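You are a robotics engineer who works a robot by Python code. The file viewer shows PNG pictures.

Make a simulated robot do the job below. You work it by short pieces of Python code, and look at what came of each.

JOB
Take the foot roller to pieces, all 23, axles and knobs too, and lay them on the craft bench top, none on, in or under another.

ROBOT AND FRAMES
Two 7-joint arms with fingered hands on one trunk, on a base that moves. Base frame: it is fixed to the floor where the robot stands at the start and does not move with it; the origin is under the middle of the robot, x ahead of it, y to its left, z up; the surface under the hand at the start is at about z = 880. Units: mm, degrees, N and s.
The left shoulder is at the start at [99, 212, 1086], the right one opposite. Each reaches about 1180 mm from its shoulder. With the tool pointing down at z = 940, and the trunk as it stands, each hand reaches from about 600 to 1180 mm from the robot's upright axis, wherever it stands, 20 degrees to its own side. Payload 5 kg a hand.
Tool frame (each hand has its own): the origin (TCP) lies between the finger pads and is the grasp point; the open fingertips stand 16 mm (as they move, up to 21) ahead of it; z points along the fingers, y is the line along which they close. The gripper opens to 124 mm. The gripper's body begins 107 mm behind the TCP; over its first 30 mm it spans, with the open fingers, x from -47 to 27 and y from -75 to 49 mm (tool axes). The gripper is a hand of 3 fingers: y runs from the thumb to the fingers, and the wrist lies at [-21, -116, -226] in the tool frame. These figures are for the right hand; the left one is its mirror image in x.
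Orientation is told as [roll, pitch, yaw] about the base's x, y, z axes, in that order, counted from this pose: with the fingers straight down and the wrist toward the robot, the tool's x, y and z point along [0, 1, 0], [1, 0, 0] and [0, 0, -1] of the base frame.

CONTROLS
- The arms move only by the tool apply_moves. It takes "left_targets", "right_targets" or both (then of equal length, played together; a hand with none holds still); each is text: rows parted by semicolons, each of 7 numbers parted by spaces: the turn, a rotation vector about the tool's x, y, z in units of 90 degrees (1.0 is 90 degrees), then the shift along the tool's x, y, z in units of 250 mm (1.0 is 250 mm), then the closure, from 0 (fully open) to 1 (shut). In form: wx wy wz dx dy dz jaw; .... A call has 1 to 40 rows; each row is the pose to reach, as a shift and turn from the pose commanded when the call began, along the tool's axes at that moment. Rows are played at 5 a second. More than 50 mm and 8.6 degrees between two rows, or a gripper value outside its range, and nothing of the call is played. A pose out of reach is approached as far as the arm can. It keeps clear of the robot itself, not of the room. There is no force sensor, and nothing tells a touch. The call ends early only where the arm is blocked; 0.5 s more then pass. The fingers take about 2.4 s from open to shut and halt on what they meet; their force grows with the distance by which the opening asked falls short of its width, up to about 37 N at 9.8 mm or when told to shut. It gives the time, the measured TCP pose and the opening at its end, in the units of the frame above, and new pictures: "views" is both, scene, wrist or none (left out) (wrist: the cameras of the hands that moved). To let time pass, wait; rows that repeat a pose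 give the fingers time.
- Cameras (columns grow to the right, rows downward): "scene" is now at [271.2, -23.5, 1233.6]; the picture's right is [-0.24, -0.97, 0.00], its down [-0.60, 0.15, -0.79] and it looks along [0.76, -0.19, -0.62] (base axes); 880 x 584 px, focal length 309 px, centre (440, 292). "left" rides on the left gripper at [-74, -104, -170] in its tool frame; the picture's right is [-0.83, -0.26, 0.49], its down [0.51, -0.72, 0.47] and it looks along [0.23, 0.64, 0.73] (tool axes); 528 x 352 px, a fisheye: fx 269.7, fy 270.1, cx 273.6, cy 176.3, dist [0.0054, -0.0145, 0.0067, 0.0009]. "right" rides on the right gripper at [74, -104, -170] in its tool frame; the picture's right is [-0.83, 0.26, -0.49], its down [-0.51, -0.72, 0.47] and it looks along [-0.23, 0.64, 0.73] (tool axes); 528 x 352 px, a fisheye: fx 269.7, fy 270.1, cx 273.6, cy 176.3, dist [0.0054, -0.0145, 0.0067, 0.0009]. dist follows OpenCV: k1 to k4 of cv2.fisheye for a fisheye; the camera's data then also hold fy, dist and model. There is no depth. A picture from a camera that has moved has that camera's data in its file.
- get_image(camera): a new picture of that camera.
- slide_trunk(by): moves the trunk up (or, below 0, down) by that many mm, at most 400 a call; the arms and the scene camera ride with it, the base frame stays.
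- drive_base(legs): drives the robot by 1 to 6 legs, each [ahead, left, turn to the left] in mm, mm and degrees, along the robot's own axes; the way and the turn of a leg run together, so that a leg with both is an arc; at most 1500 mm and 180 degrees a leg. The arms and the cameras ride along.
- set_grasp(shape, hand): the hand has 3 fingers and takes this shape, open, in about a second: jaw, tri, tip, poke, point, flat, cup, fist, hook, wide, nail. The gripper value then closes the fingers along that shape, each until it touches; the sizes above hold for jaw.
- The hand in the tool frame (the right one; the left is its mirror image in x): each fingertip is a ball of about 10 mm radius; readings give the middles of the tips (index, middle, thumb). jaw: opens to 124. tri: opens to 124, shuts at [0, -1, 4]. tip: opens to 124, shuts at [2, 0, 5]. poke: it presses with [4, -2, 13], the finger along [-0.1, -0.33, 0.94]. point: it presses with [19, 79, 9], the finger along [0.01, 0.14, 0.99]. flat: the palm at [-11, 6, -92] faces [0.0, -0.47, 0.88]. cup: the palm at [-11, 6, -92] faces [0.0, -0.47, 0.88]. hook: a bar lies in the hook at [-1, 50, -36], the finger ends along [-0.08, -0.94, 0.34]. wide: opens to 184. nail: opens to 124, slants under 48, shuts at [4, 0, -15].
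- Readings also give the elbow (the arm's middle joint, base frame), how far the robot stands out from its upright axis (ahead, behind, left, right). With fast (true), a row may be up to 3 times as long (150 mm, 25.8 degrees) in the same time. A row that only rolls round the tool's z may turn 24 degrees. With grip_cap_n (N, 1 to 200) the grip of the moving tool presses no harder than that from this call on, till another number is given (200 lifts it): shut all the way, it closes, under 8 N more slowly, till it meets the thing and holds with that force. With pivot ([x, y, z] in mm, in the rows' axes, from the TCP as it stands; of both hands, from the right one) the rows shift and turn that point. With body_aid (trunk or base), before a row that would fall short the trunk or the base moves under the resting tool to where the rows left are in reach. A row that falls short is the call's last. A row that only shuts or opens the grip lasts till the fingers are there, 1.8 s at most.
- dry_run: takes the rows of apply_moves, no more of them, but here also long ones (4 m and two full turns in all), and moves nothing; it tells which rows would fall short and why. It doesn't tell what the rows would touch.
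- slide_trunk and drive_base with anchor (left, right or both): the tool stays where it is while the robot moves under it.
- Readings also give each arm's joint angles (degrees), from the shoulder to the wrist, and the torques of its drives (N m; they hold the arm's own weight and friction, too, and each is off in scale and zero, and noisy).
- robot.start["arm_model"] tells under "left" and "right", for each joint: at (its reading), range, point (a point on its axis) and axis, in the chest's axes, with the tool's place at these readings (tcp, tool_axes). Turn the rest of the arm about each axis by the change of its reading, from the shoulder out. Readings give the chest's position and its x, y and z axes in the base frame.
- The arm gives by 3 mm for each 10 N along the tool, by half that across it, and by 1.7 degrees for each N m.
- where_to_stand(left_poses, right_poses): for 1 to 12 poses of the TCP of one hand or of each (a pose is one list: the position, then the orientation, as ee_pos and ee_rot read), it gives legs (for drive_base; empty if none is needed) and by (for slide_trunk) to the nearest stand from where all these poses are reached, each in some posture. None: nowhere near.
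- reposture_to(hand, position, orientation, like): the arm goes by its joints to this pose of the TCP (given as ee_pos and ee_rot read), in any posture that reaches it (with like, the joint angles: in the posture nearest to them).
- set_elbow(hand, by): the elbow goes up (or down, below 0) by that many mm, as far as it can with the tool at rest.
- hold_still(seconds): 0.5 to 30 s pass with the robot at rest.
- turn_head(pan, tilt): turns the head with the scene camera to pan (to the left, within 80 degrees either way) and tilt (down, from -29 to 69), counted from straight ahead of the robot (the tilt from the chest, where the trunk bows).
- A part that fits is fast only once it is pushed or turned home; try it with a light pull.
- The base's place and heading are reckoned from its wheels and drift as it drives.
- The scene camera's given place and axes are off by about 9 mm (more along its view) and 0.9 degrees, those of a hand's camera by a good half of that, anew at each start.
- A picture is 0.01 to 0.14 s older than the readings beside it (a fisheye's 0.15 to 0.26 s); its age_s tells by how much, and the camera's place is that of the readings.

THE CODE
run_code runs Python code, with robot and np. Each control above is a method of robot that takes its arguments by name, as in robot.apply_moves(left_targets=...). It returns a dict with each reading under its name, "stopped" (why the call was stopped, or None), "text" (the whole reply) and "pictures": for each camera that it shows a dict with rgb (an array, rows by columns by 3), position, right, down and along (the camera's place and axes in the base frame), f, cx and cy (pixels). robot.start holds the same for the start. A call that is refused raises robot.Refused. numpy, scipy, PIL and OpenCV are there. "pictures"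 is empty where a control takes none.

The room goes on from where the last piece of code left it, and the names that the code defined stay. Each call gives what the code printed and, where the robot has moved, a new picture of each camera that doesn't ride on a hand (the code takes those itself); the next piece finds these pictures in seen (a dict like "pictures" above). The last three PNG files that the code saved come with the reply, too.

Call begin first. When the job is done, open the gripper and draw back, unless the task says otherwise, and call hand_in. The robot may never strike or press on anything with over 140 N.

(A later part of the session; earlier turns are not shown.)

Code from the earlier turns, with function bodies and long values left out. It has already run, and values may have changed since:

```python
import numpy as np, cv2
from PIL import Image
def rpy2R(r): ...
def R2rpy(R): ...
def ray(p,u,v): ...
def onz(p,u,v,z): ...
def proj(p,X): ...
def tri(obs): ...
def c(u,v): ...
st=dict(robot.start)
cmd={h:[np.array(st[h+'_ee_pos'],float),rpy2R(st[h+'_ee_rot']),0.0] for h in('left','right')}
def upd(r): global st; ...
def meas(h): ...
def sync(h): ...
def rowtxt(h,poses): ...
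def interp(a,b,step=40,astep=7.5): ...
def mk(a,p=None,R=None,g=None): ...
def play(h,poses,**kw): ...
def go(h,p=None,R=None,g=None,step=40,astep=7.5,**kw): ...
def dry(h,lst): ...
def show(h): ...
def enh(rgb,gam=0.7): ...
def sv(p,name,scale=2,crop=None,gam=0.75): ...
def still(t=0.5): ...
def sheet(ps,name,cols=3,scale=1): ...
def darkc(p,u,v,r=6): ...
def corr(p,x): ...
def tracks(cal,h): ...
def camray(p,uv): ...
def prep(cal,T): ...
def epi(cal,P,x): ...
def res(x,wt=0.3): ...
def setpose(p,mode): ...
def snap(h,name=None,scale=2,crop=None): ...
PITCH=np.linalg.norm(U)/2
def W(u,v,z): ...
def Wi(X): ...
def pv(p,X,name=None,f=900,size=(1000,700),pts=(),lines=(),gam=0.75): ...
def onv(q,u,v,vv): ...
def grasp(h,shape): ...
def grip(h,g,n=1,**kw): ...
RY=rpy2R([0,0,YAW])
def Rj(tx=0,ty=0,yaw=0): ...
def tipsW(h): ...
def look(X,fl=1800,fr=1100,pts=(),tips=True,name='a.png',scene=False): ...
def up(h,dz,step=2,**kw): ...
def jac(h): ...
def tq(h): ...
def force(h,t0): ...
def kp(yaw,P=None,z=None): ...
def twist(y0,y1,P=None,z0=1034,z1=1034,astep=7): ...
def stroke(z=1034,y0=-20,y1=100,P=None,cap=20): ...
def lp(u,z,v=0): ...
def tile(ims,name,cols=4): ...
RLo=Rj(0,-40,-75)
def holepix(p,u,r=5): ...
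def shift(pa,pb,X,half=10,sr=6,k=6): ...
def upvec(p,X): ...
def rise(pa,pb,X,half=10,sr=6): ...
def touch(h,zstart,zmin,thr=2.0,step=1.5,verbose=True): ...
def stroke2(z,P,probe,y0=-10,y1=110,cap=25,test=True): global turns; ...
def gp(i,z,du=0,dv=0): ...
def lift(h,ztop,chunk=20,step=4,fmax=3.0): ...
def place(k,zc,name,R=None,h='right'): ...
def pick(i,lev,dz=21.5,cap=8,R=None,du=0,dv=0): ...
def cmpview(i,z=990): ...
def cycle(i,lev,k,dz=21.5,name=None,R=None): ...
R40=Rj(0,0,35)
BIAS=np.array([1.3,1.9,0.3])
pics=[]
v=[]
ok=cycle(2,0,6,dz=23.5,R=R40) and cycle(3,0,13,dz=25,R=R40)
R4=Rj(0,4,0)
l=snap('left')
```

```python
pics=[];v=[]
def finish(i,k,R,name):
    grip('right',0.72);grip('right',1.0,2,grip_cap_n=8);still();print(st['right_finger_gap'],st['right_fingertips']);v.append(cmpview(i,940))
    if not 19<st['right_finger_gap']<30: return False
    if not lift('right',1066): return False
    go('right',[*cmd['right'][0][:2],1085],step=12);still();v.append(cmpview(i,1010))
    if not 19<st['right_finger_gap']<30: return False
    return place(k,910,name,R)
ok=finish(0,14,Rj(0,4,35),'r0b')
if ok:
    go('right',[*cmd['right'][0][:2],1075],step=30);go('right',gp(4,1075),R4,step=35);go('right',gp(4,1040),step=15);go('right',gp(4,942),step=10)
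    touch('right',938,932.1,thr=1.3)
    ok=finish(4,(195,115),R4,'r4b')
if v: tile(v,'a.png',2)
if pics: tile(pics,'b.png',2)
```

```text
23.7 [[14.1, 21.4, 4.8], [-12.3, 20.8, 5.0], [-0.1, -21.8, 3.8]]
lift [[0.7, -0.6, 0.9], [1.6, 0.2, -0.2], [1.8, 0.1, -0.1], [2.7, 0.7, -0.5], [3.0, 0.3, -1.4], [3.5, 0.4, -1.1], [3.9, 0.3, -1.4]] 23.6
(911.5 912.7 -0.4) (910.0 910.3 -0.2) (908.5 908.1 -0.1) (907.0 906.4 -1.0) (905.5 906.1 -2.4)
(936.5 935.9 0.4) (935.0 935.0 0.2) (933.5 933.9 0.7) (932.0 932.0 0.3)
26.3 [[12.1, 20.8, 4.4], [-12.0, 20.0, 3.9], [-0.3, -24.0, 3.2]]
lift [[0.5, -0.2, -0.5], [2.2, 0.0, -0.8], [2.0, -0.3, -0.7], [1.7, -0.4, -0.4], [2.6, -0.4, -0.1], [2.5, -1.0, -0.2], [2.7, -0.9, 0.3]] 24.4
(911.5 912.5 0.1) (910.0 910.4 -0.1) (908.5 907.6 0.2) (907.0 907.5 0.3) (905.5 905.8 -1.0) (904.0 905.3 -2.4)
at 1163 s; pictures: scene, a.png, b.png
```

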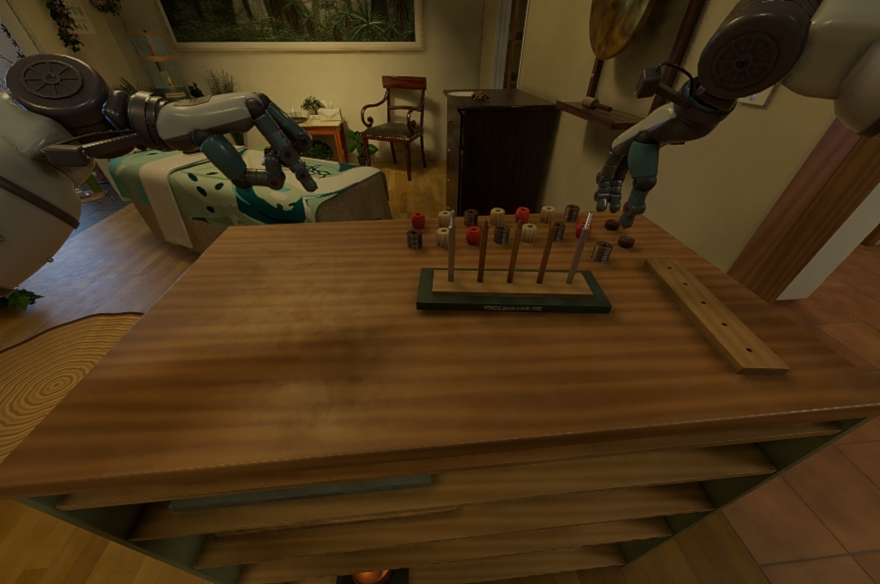

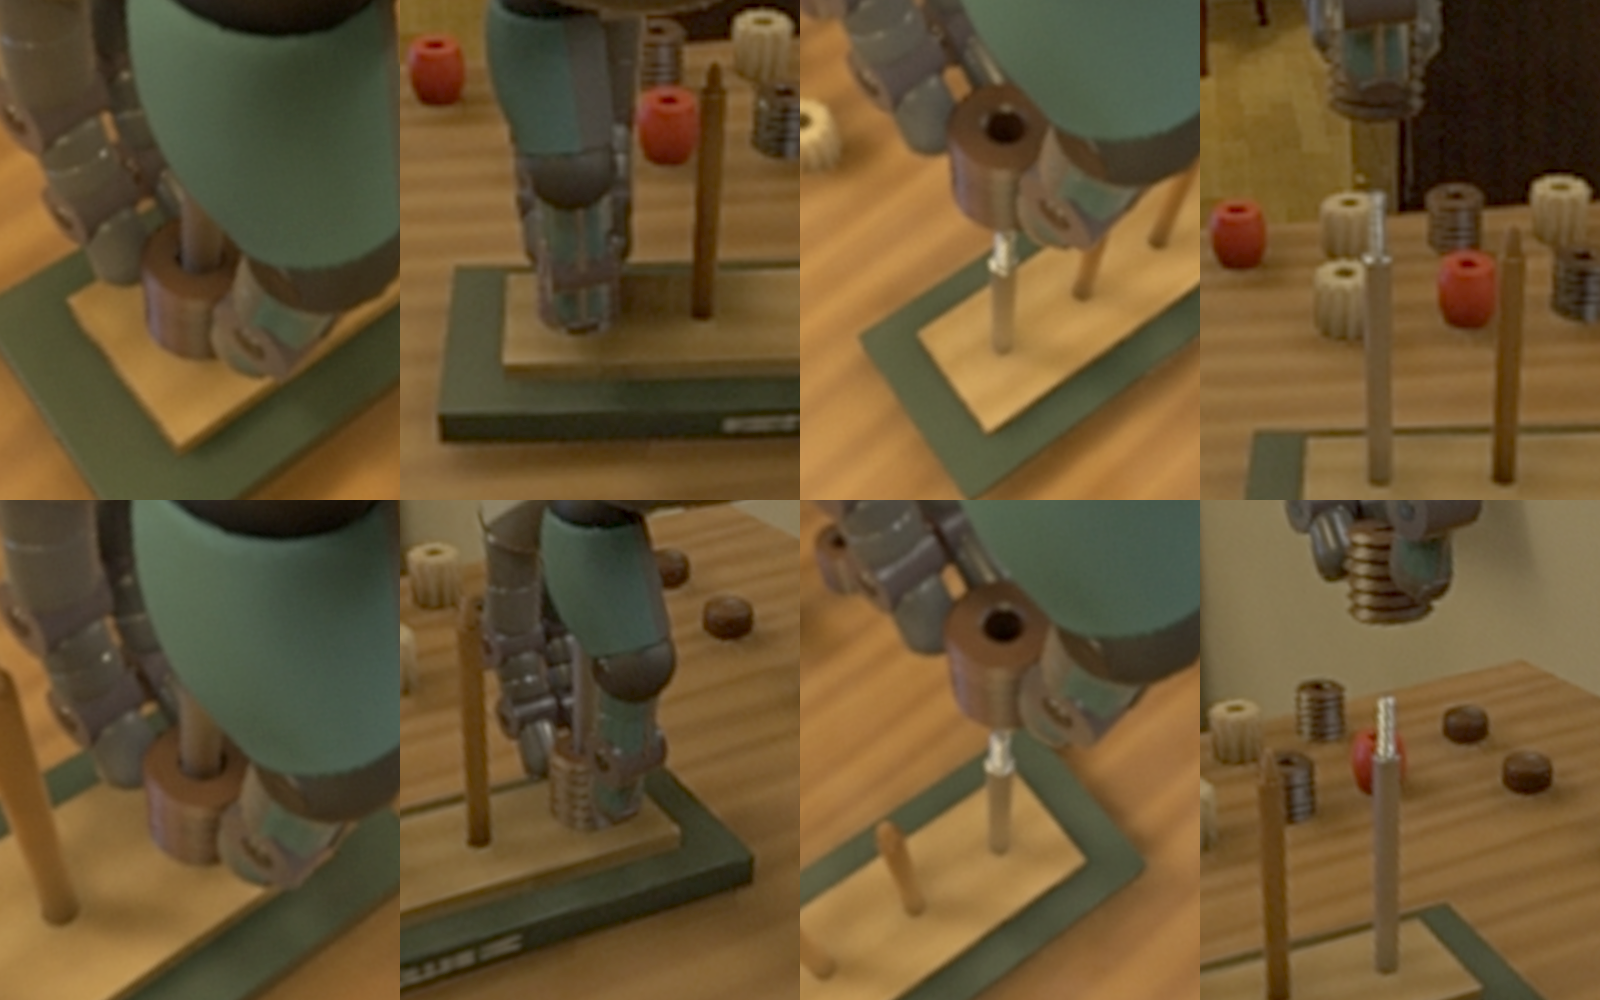

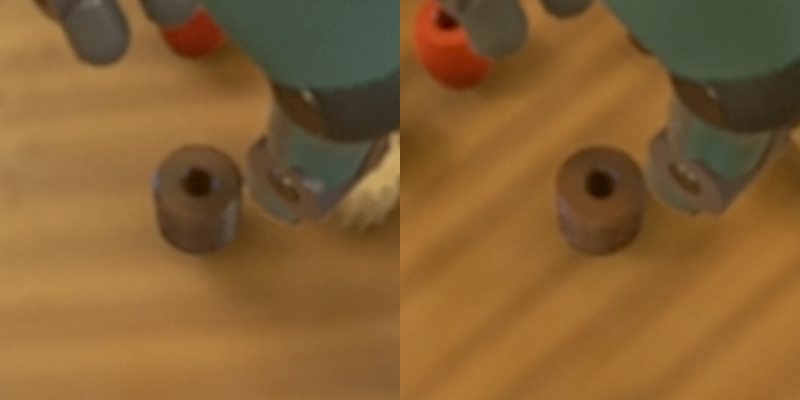

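```python
go('right',[*cmd['right'][0][:2],1075],step=30)
t=dry('right',[(W(150,-60,1070),Rj(0,0,20)),(W(150,-75,975),Rj(0,0,30))]);print(t)
go('right',W(170,-70,1070),Rj(0,0,20));go('right',W(170,-70,960),Rj(0,0,30),step=25);still();show('right')
r1=snap('right');l1=snap('left');S3=snap('scene')
P=[W((i-2)*PITCH,0,z) for i in range(5) for z in(902,1002,1012 if 0<i<4 else 1025)]
qa=pv(r1,W(30,0,950),'a.png',f=1300,size=(1400,1000),pts=P);qb=pv(l1,W(-60,0,960),'b.png',f=2200,size=(900,1000),pts=P);pv(S3,W(0,0,965),'c.png',f=2000,size=(1400,900),gam=0.6);
```

```text
every row is in reach
right fingertips at the last pose, as now bent (base frame): [[568.0, -343.0, 970.0], [573.0, -368.0, 970.0], [502.0, -371.0, 972.0]]
right t 1167.9 pos [537.4, -384.2, 960.4] rot [0.2, 0.1, 13.5] gap 49.3 err [3.2 1.3 0.4] q [11.9, 82.1, 47.5, 136.0, 83.8, -78.1, 28.5] elb [108.8, -688.9, 1026.6]
at 1168 s; pictures: scene, a.png, b.png, c.png
```

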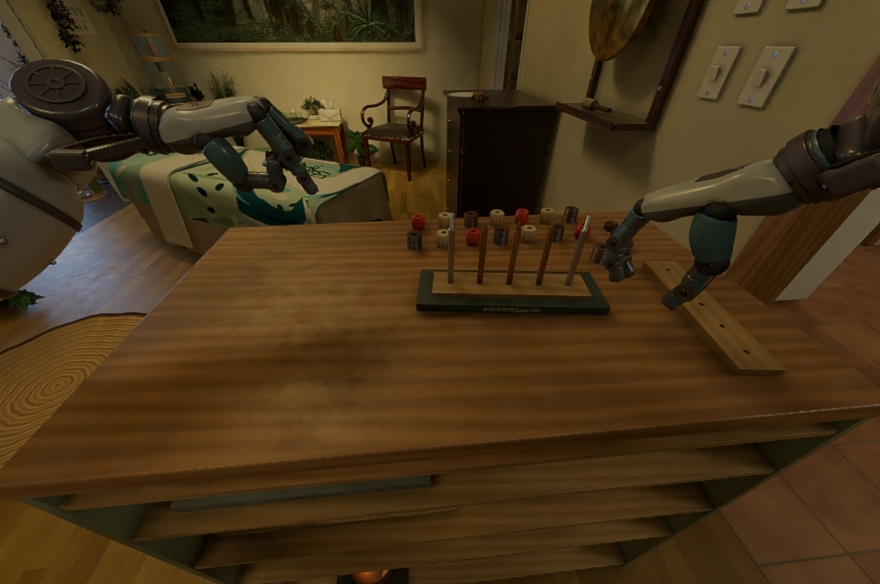

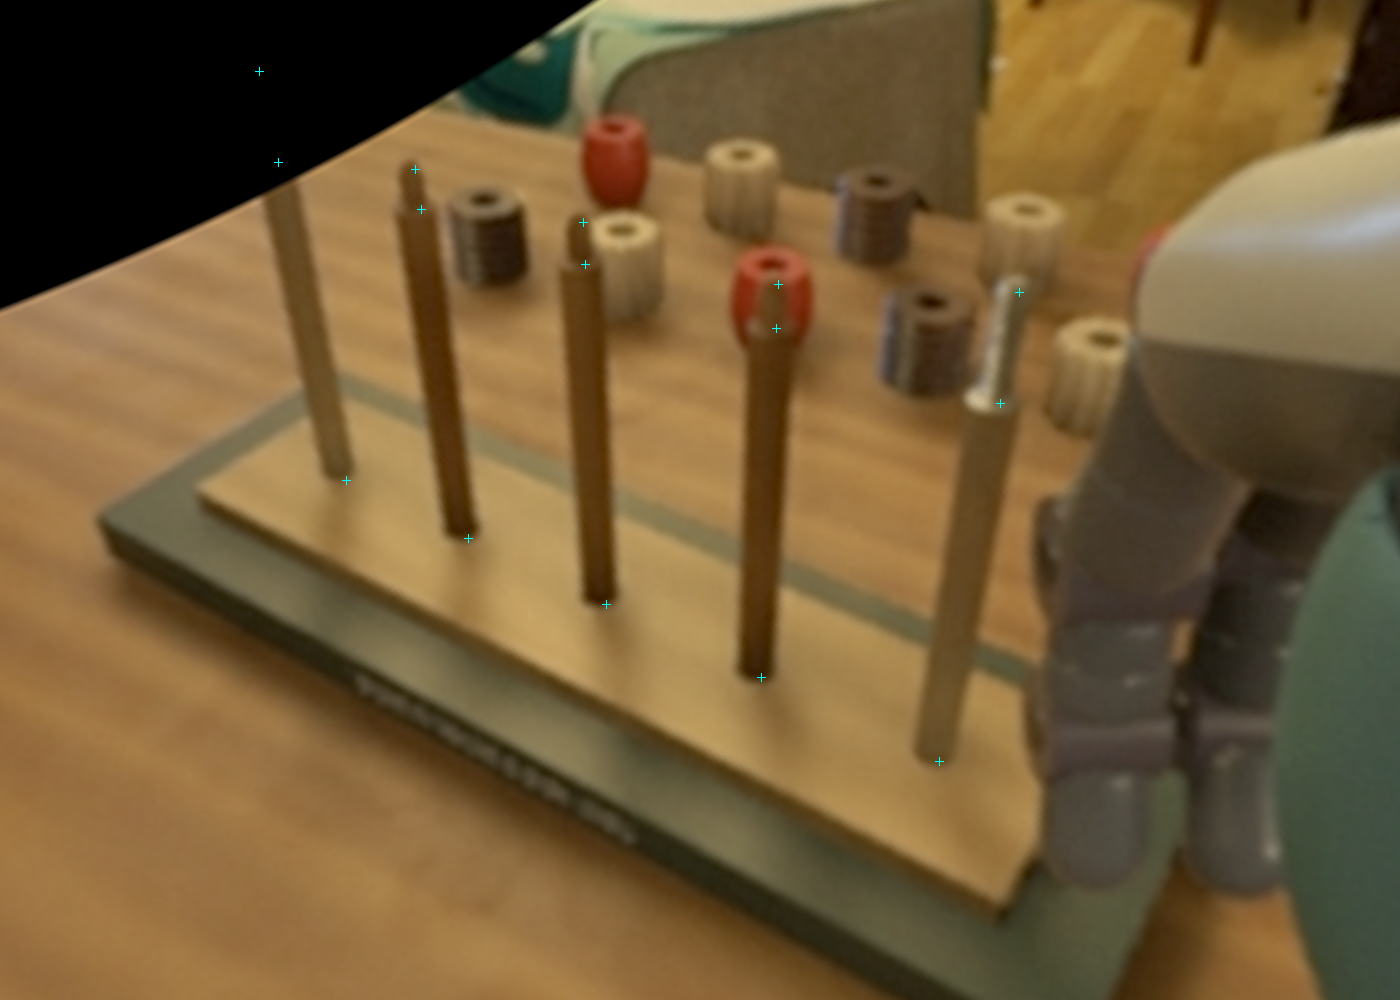

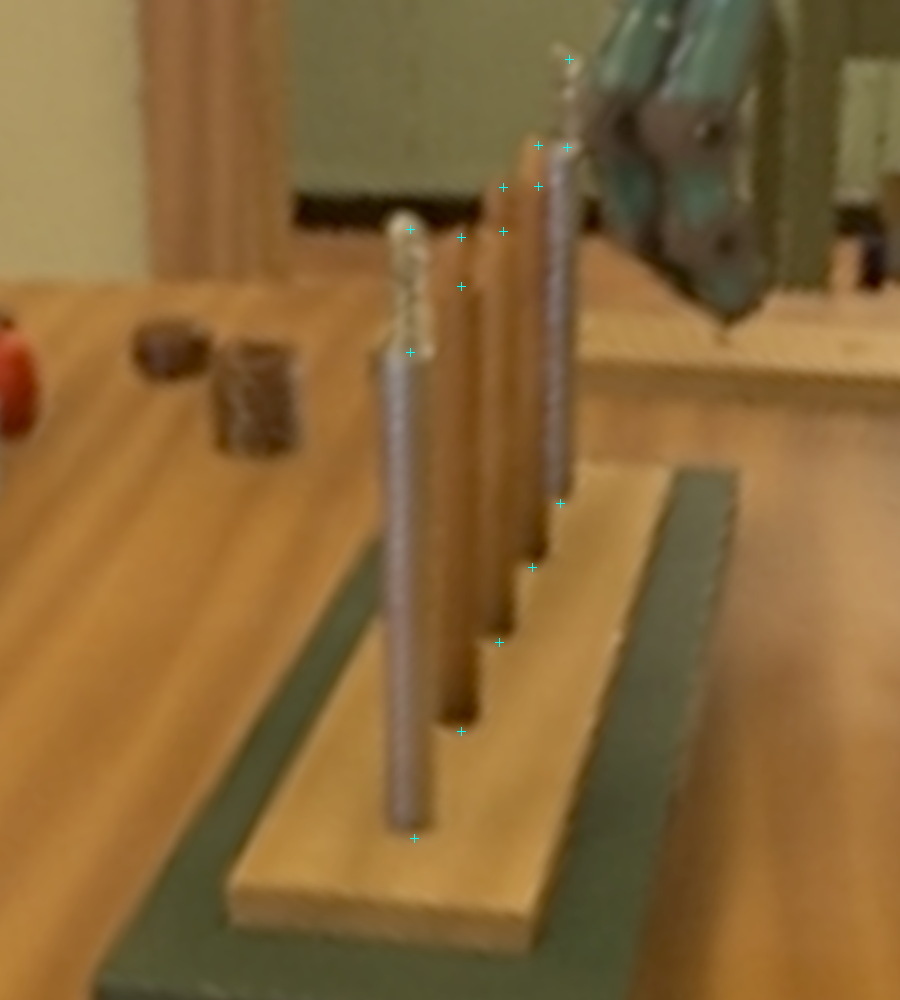

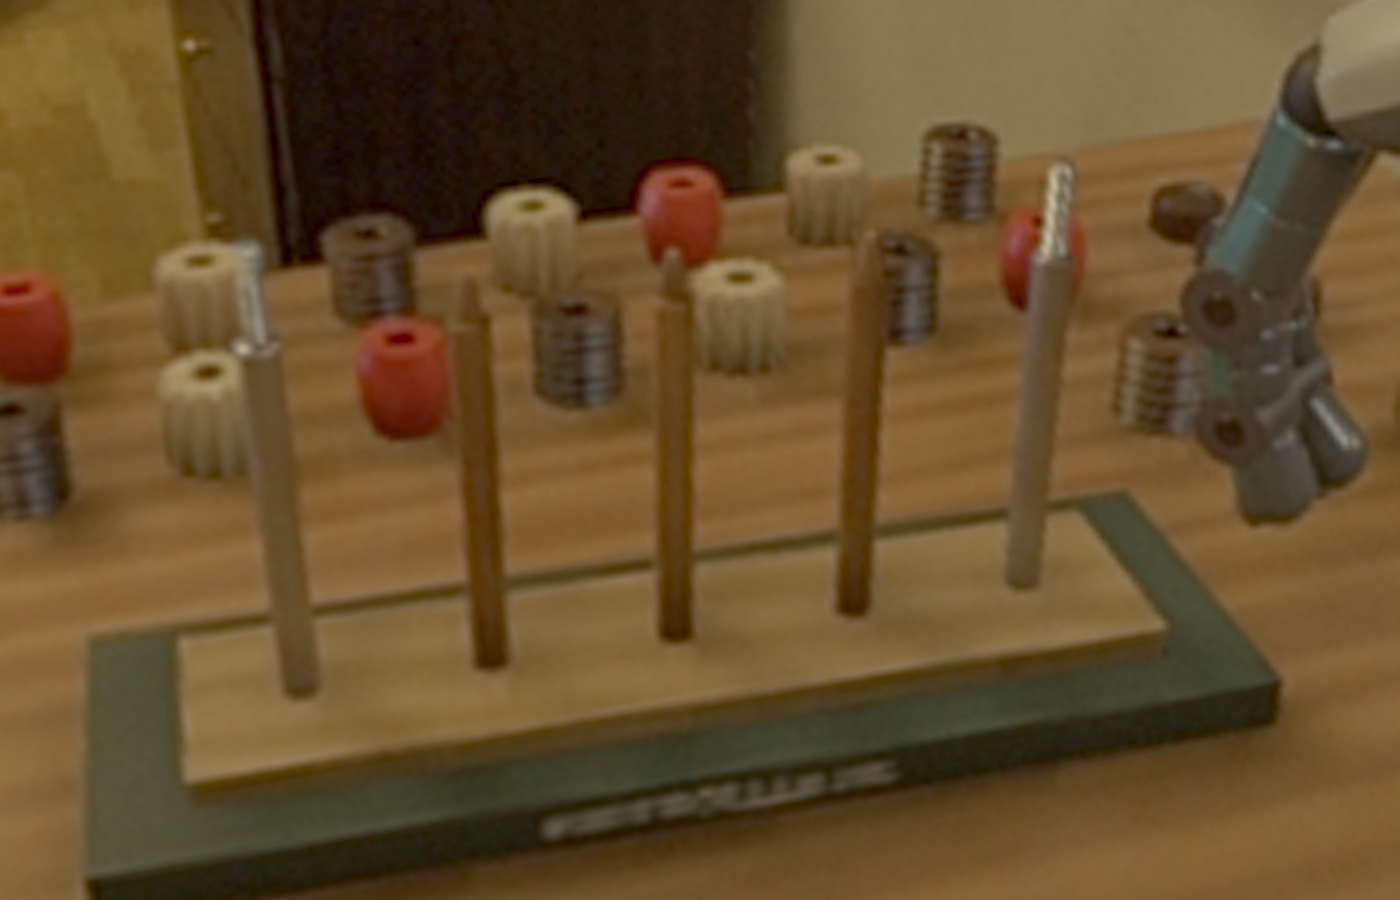

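```python
go('right',W(170,-70,1075),step=30);grasp('right','tip');grip('right',0.7)
def ap(i,z,R,du=0,dv=1.0):
    "TCP so that the pinch point (tool 1,0,4) is on axle i at height z"
    return W((i-2)*PITCH+du,dv,z)-R@np.array([1.0,-0.5,4])-BIAS
go('right',ap(3,1065,RY),RY,step=30);go('right',ap(3,1030,RY),step=15);go('right',ap(3,990,RY),step=8);still();show('right')
v=[cmpview(3,985)]
grip('right',0.84);grip('right',1.0,2,grip_cap_n=8);still();print(st['right_finger_gap'],st['right_fingertips'])
v.append(cmpview(3,985));tile(v,'a.png',2)
Sa=snap('scene');la=snap('left');t0=tq('right')
up('right',4,1);still();print(force('right',t0),st['right_finger_gap']);show('right')
Sb=snap('scene');lb=snap('left')
tile([pv(s,W(50,0,930),f=2200,size=(900,600),gam=0.6)['im'] for s in(Sa,Sb)]+[pv(s,W(0,0,930),f=2200,size=(900,600),gam=0.6)['im'] for s in(la,lb)],'b.png',2)
```

```text
right t 1177.8 pos [637.5, -290.0, 994.1] rot [-0.1, -0.1, -16.6] gap 38.2 err [1.4 2.3 0.4] q [3.0, 116.1, 47.8, 131.0, 76.4, -75.5, 80.6] elb [253.0, -628.5, 1252.9]
4.7 [[3.0, 11.6, 5.2], [-13.3, -4.7, -70.0], [0.5, -13.4, 2.3]]
[ 0.7 -0.  -0.5] 4.6
right t 1183.4 pos [638.1, -291.6, 998.2] rot [-0.1, -0.2, -16.6] gap 4.6 err [2.  0.7 0.5] q [3.4, 116.2, 48.0, 130.8, 76.9, -75.6, 80.3] elb [252.5, -630.4, 1253.1]
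at 1183 s; pictures: scene, a.png, b.png
```

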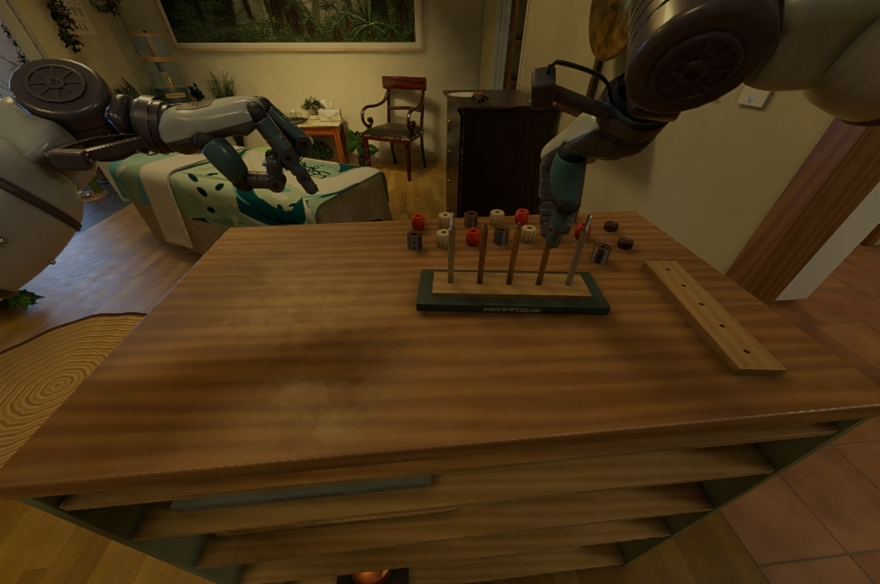

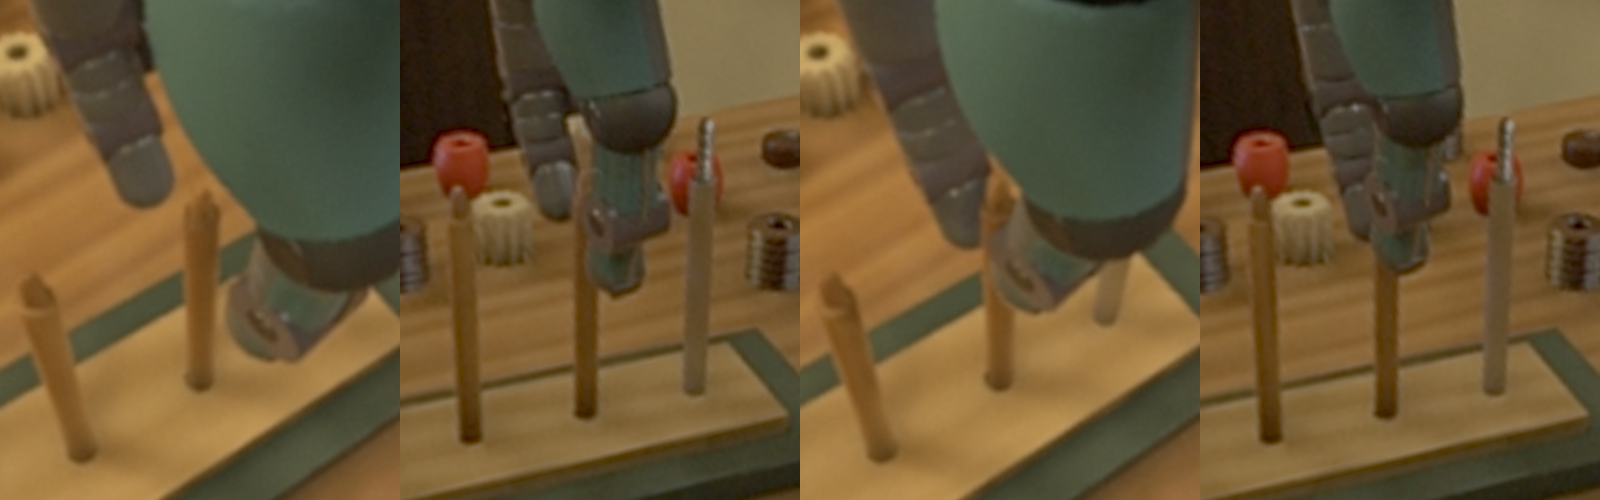

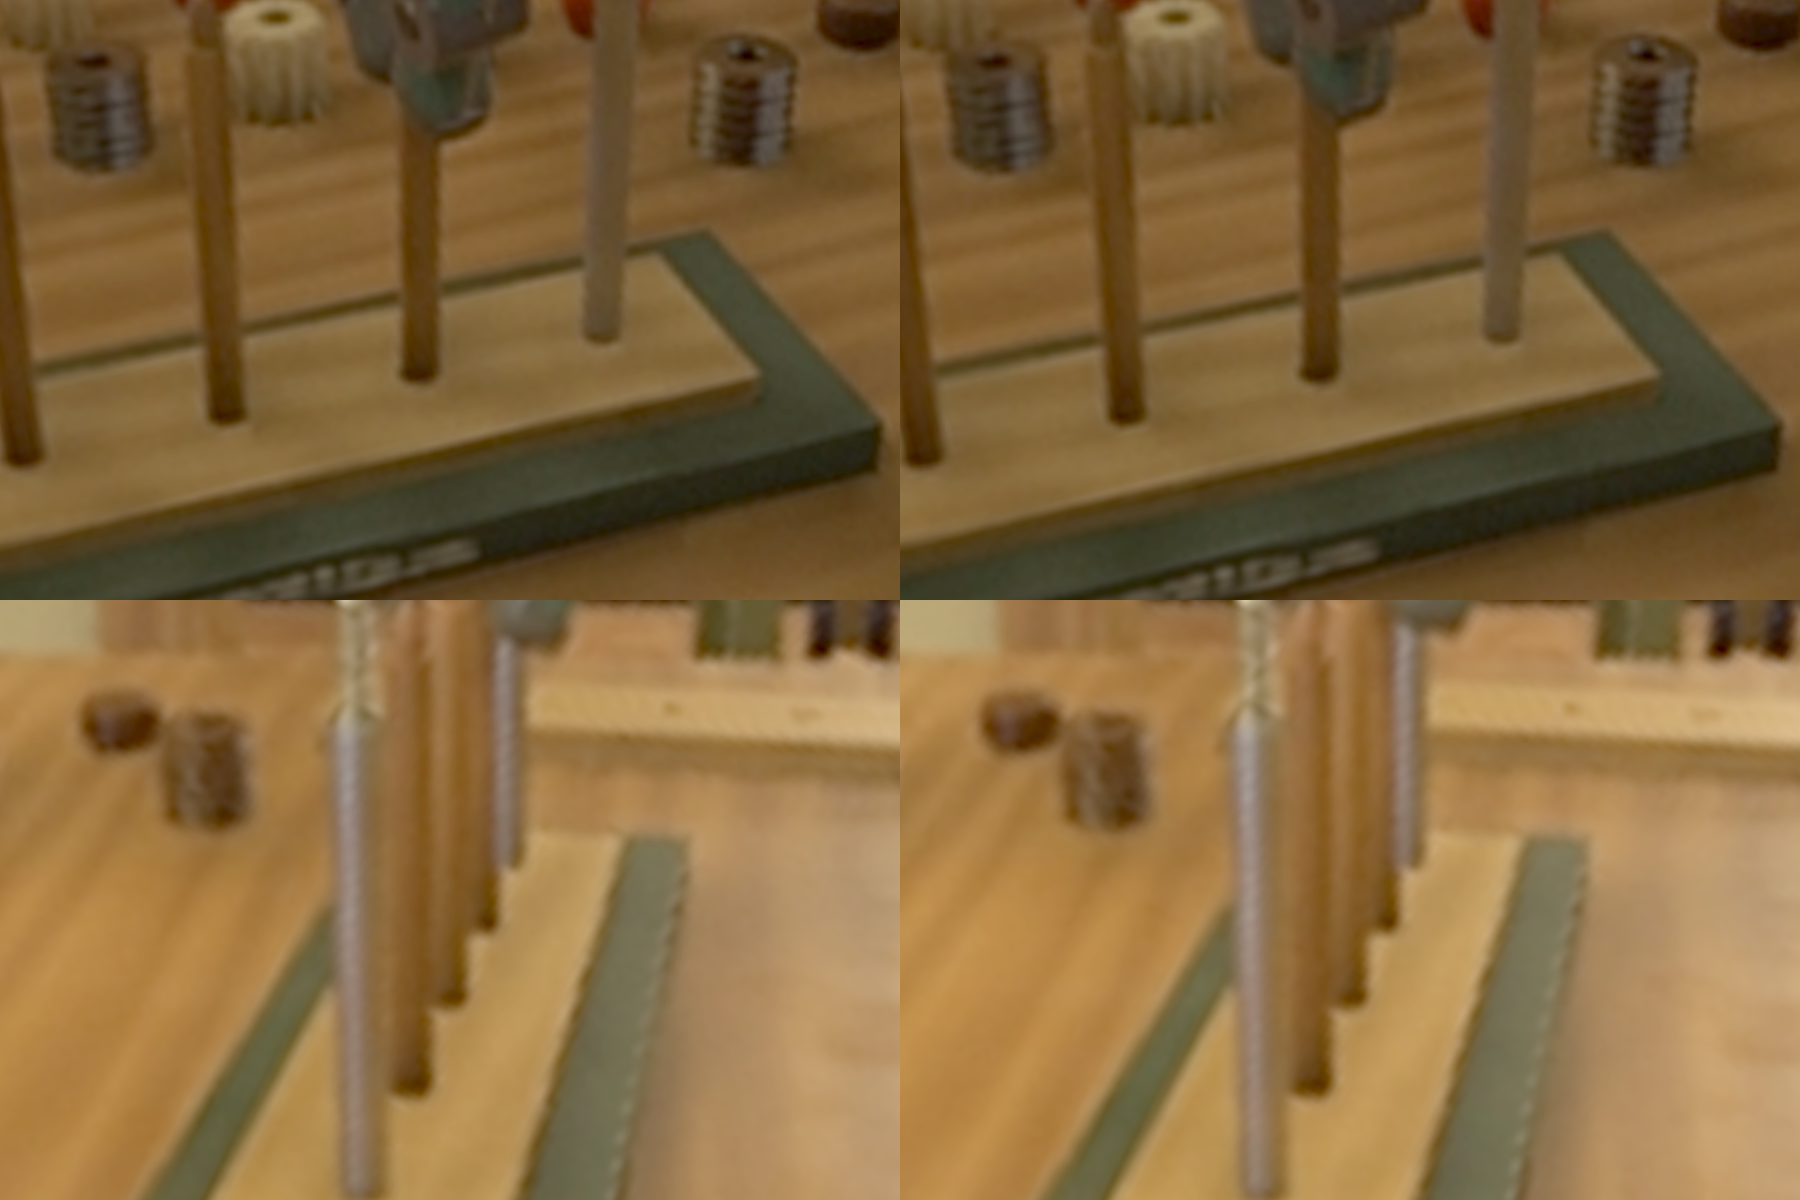

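```python
v=[cmpview(3,985)]
up('right',-4,1);grip('right',0.85);grip('right',0.7)
go('right',ap(3,1065,RY),step=12);go('right',ap(4,1065,RY),step=25);go('right',ap(4,1035,RY),step=15);go('right',ap(4,990,RY),step=8);still()
grip('right',0.84);grip('right',1.0,2,grip_cap_n=10);still();print(st['right_finger_gap'],st['right_fingertips'])
v.append(cmpview(4,985))
Sa=snap('scene');la=snap('left');t0=tq('right')
up('right',4,1);still();print(force('right',t0),st['right_finger_gap']);show('right')
Sb=snap('scene');lb=snap('left');v.append(cmpview(4,985));tile(v,'a.png',2)
tile([pv(s,W(50,0,930),f=2200,size=(900,600),gam=0.6)['im'] for s in(Sa,Sb)],'b.png',2)
```

```text
3.7 [[2.7, 12.3, 4.8], [-13.3, -3.9, -71.7], [-0.3, -13.4, 3.3]]
[-0.6 -0.9  1.1] 3.5
right t 1202.2 pos [624.0, -337.2, 997.9] rot [-0.1, -0.2, -16.6] gap 3.5 err [1.8 1.4 0.2] q [6.9, 108.8, 46.3, 131.3, 76.3, -78.0, 73.5] elb [213.2, -656.3, 1209.8]
at 1202 s; pictures: scene, a.png, b.png
```

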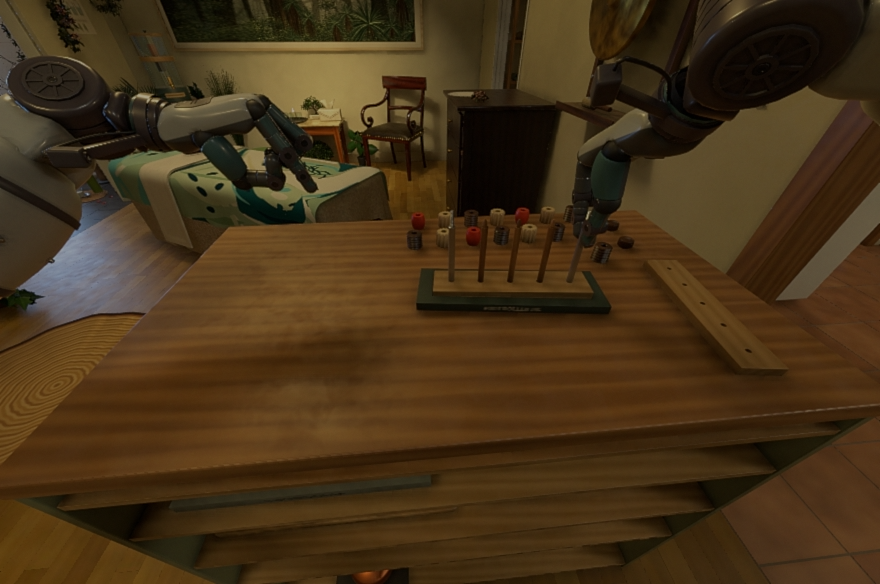

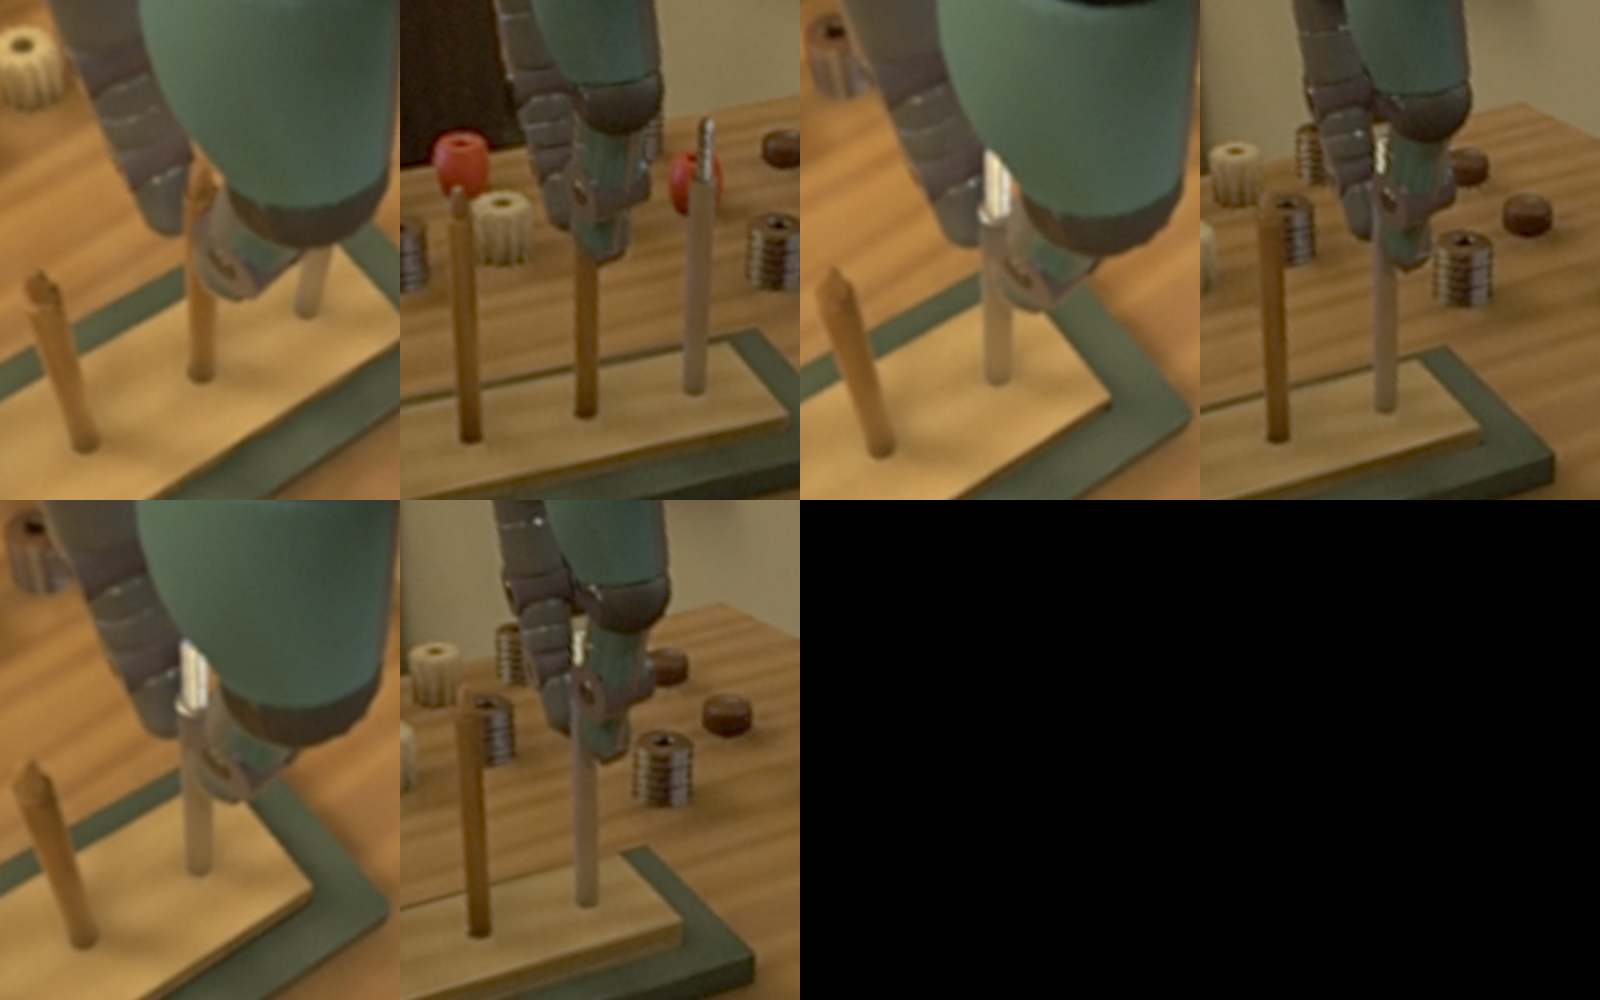

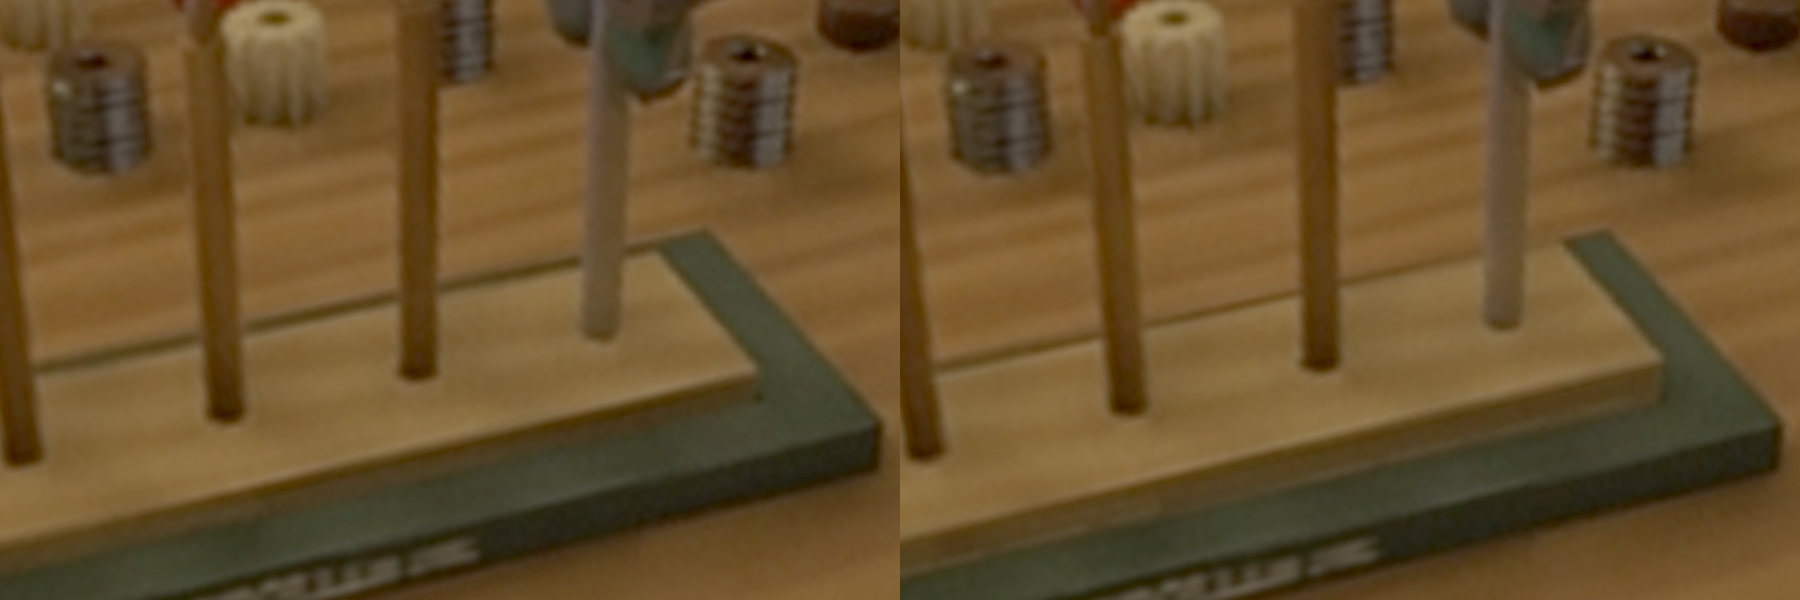

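```python
up('right',-4,1);grip('right',0.85);grip('right',0.7);go('right',ap(4,1075,RY),step=12)
go('right',W(215,10,1075),Rj(0,-10,55),step=30);go('right',W(215,10,1010),Rj(0,-25,60),step=25);show('right')
go('left',W(-310,20,1100),Rj(0,-10,-90),step=25);grasp('left','tip');grip('left',0.78);print(st['left_finger_gap'],st['left_fingertips'])
BL=np.array([0.8,0,-0.3])
def apl(i,z,R,du=0,dv=1.0): return W((i-2)*PITCH+du,dv,z)-R@np.array([-1.0,-0.5,4])-BL
for a,yaw in((45,-90),(40,-90),(45,-75)):
    Rg=Rj(a,0,yaw);Rl=Rj(a-93,0,0)
    print(a,yaw,dry('left',[(apl(1,1090,Rg),Rg),(apl(1,975,Rg),Rg),(apl(3,975,Rg),Rg),(apl(3,1120,Rg),Rg),(W(-330,0,1100),Rj(0,0,-45)),(W(-330,100,1000),Rl),(W(-330,100,890),Rl),(W(-330,-120,890),Rl)]))
snap('right','a.png');
```

```text
right t 1215.1 pos [600.1, -451.0, 1010.4] rot [0.0, -24.9, 43.3] gap 32.1 err [2.2 0.6 0.4] q [12.3, 74.6, 49.6, 116.6, 114.5, -61.1, -27.2] elb [82.3, -679.4, 965.5]
23.1 [[-3.4, 15.9, 3.8], [13.4, -4.0, -58.9], [-1.5, -20.3, 2.7]]
45 -90 every row is in reach
left fingertips at the last pose, as now bent (base frame): [[645.0, 99.0, 890.0], [642.0, 159.0, 920.0], [611.0, 111.0, 889.0]]
40 -90 every row is in reach
left fingertips at the last pose, as now bent (base frame): [[645.0, 99.0, 890.0], [643.0, 162.0, 915.0], [611.0, 111.0, 889.0]]
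45 -75 every row is in reach
left fingertips at the last pose, as now bent (base frame): [[645.0, 99.0, 890.0], [642.0, 159.0, 920.0], [611.0, 111.0, 889.0]]
at 1220 s; pictures: scene, a.png
```

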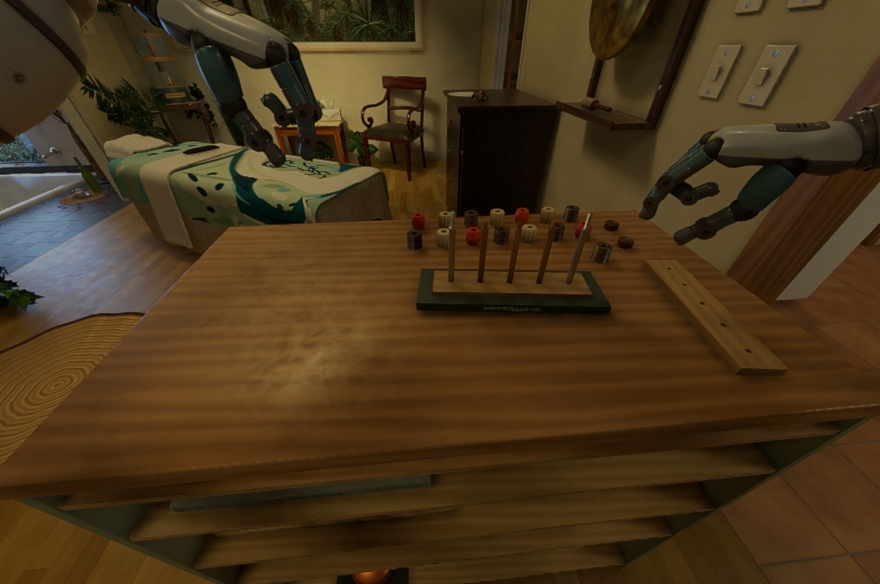

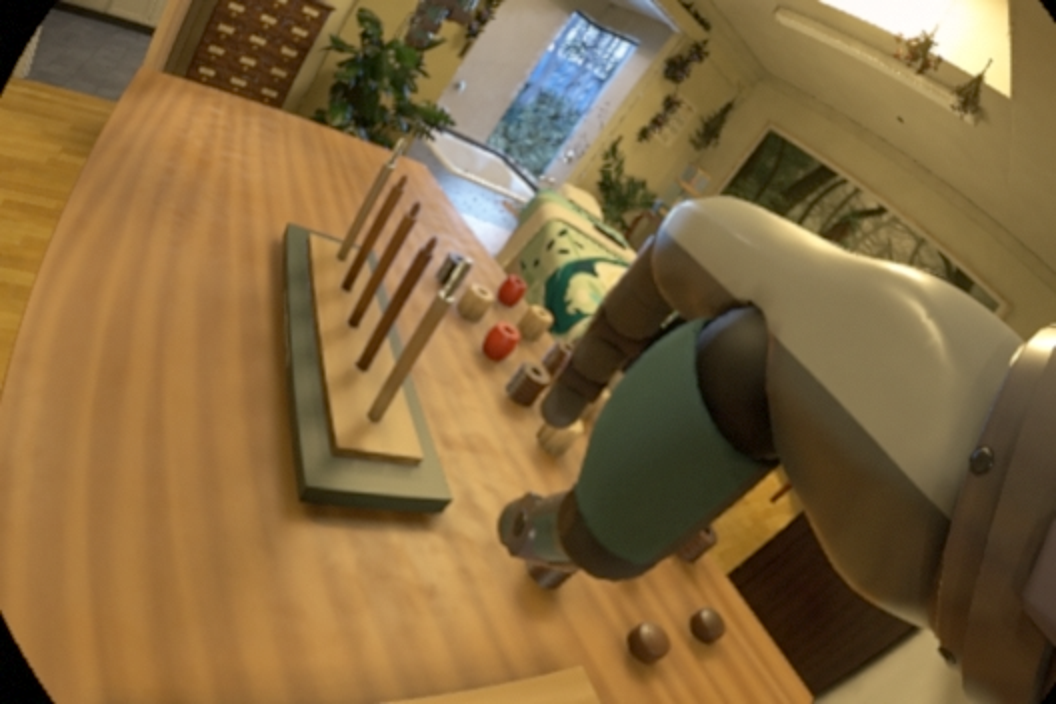

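```python
grip('left',0.82);print(st['left_finger_gap'],st['left_fingertips'])
Rg=Rj(50,0,-85)
def apl(i,z,R,du=0,dv=0.8): return W((i-2)*PITCH+du,dv,z)-R@np.array([-1.5,-1.0,4])-BL
def back(i,z,d): return apl(i,z,Rg)-d*Rg[:,2]
print(dry('left',[(back(1,1040,60),Rg),(back(1,980,40),Rg),(back(1,980,0),Rg)]))
go('left',back(1,1050,60),Rg,step=30,astep=6);go('left',back(1,980,45),step=20);go('left',back(1,980,22),step=8);still();show('left')
def lookL(X,name,pts=(),fl=1100,fr=1500):
    l=snap('left');r_=snap('right');P=tipsW('left')+list(pts)
    Image.fromarray(np.hstack([pv(l,X,f=fl,size=(650,600),pts=P)['im'],pv(r_,X,f=fr,size=(650,600),pts=P)['im'],pv(snap('scene'),X,f=1600,size=(600,600),gam=0.6)['im']])).save(name)
lookL(W(-PITCH,0,975),'a.png',[W(-PITCH,0.8,z) for z in(980,1002,905)])
```

```text
22.9 [[-2.4, 20.1, 5.1], [13.8, -3.7, -55.9], [0.4, -23.1, 4.2]]
every row is in reach
left fingertips at the last pose, as now bent (base frame): [[661.0, -218.0, 979.0], [629.0, -186.0, 1031.0], [671.0, -175.0, 981.0]]
left t 1226.3 pos [646.0, -193.0, 998.2] rot [50.2, -0.1, -101.4] gap 23.0 err [0.9 0.9 0. ] q [125.8, 25.1, -76.3, 124.3, 52.9, -59.6, -11.2] elb [553.3, 380.9, 1065.2]
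at 1226 s; pictures: scene, a.png
```

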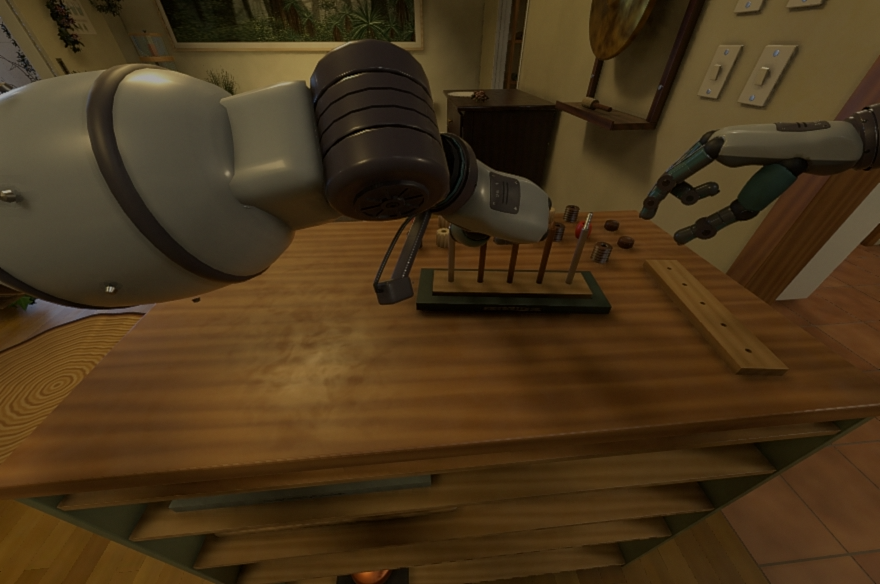

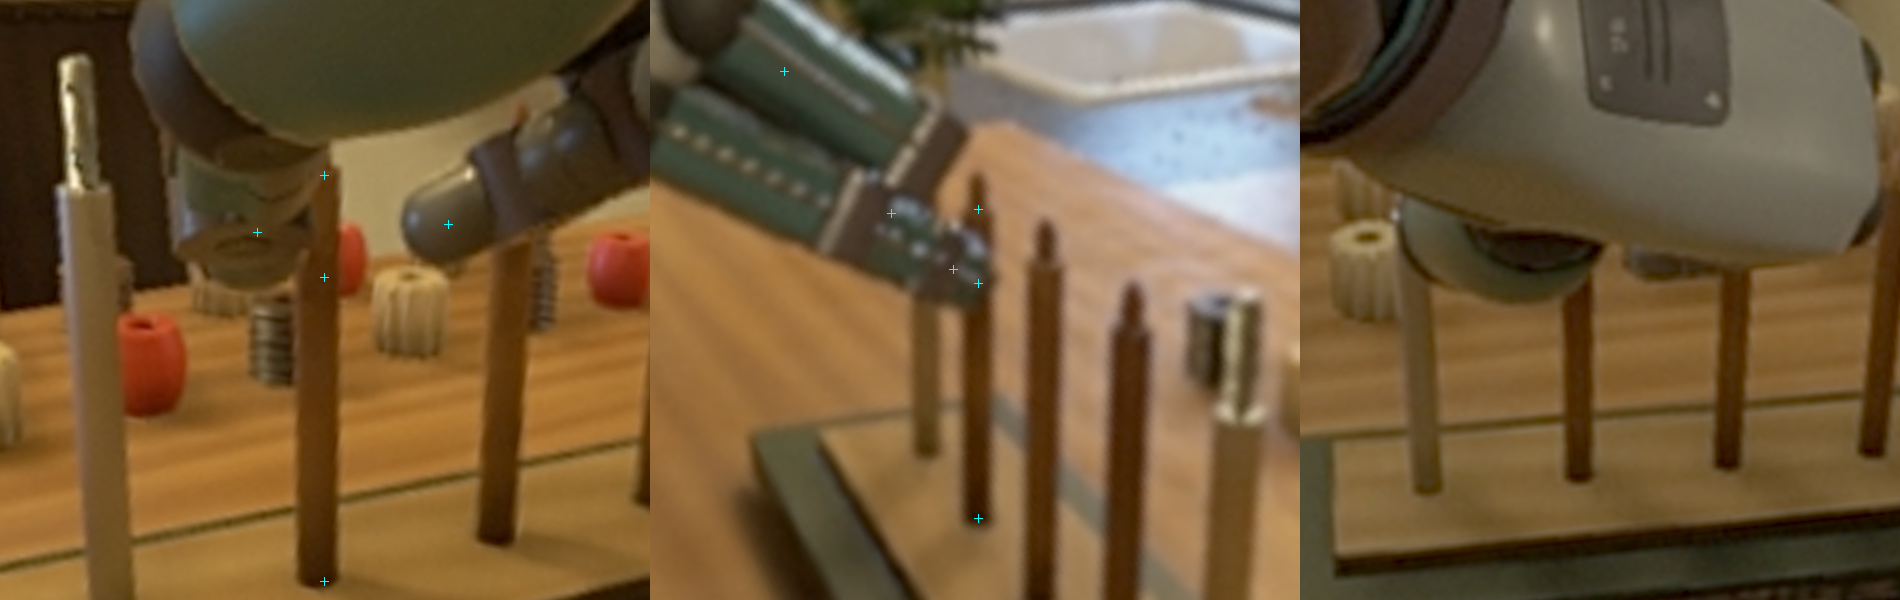

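```python
go('left',apl(1,980,Rg,du=-1),step=5);still();show('left')
lookL(W(-PITCH,0,975),'a.png')
grip('left',0.88);grip('left',1.0,2,grip_cap_n=12);still();print(st['left_finger_gap'],st['left_fingertips'])
t0=tq('left');up('left',6,1.5);still();print(force('left',t0),st['left_finger_gap'])
lookL(W(-PITCH,0,965),'b.png')
```

```text
left t 1228.2 pos [664.1, -196.4, 984.4] rot [50.2, -0.1, -101.4] gap 23.0 err [ 2.2 -0.1  0.4] q [124.5, 25.1, -77.1, 122.4, 52.1, -57.9, -13.0] elb [554.1, 384.7, 1057.7]
6.5 [[-2.4, 12.1, 4.8], [12.8, -4.8, -71.6], [-0.1, -13.8, 2.8]]
[ 0.5 -0.4 -0.1] 6.5
at 1233 s; pictures: scene, a.png, b.png
```

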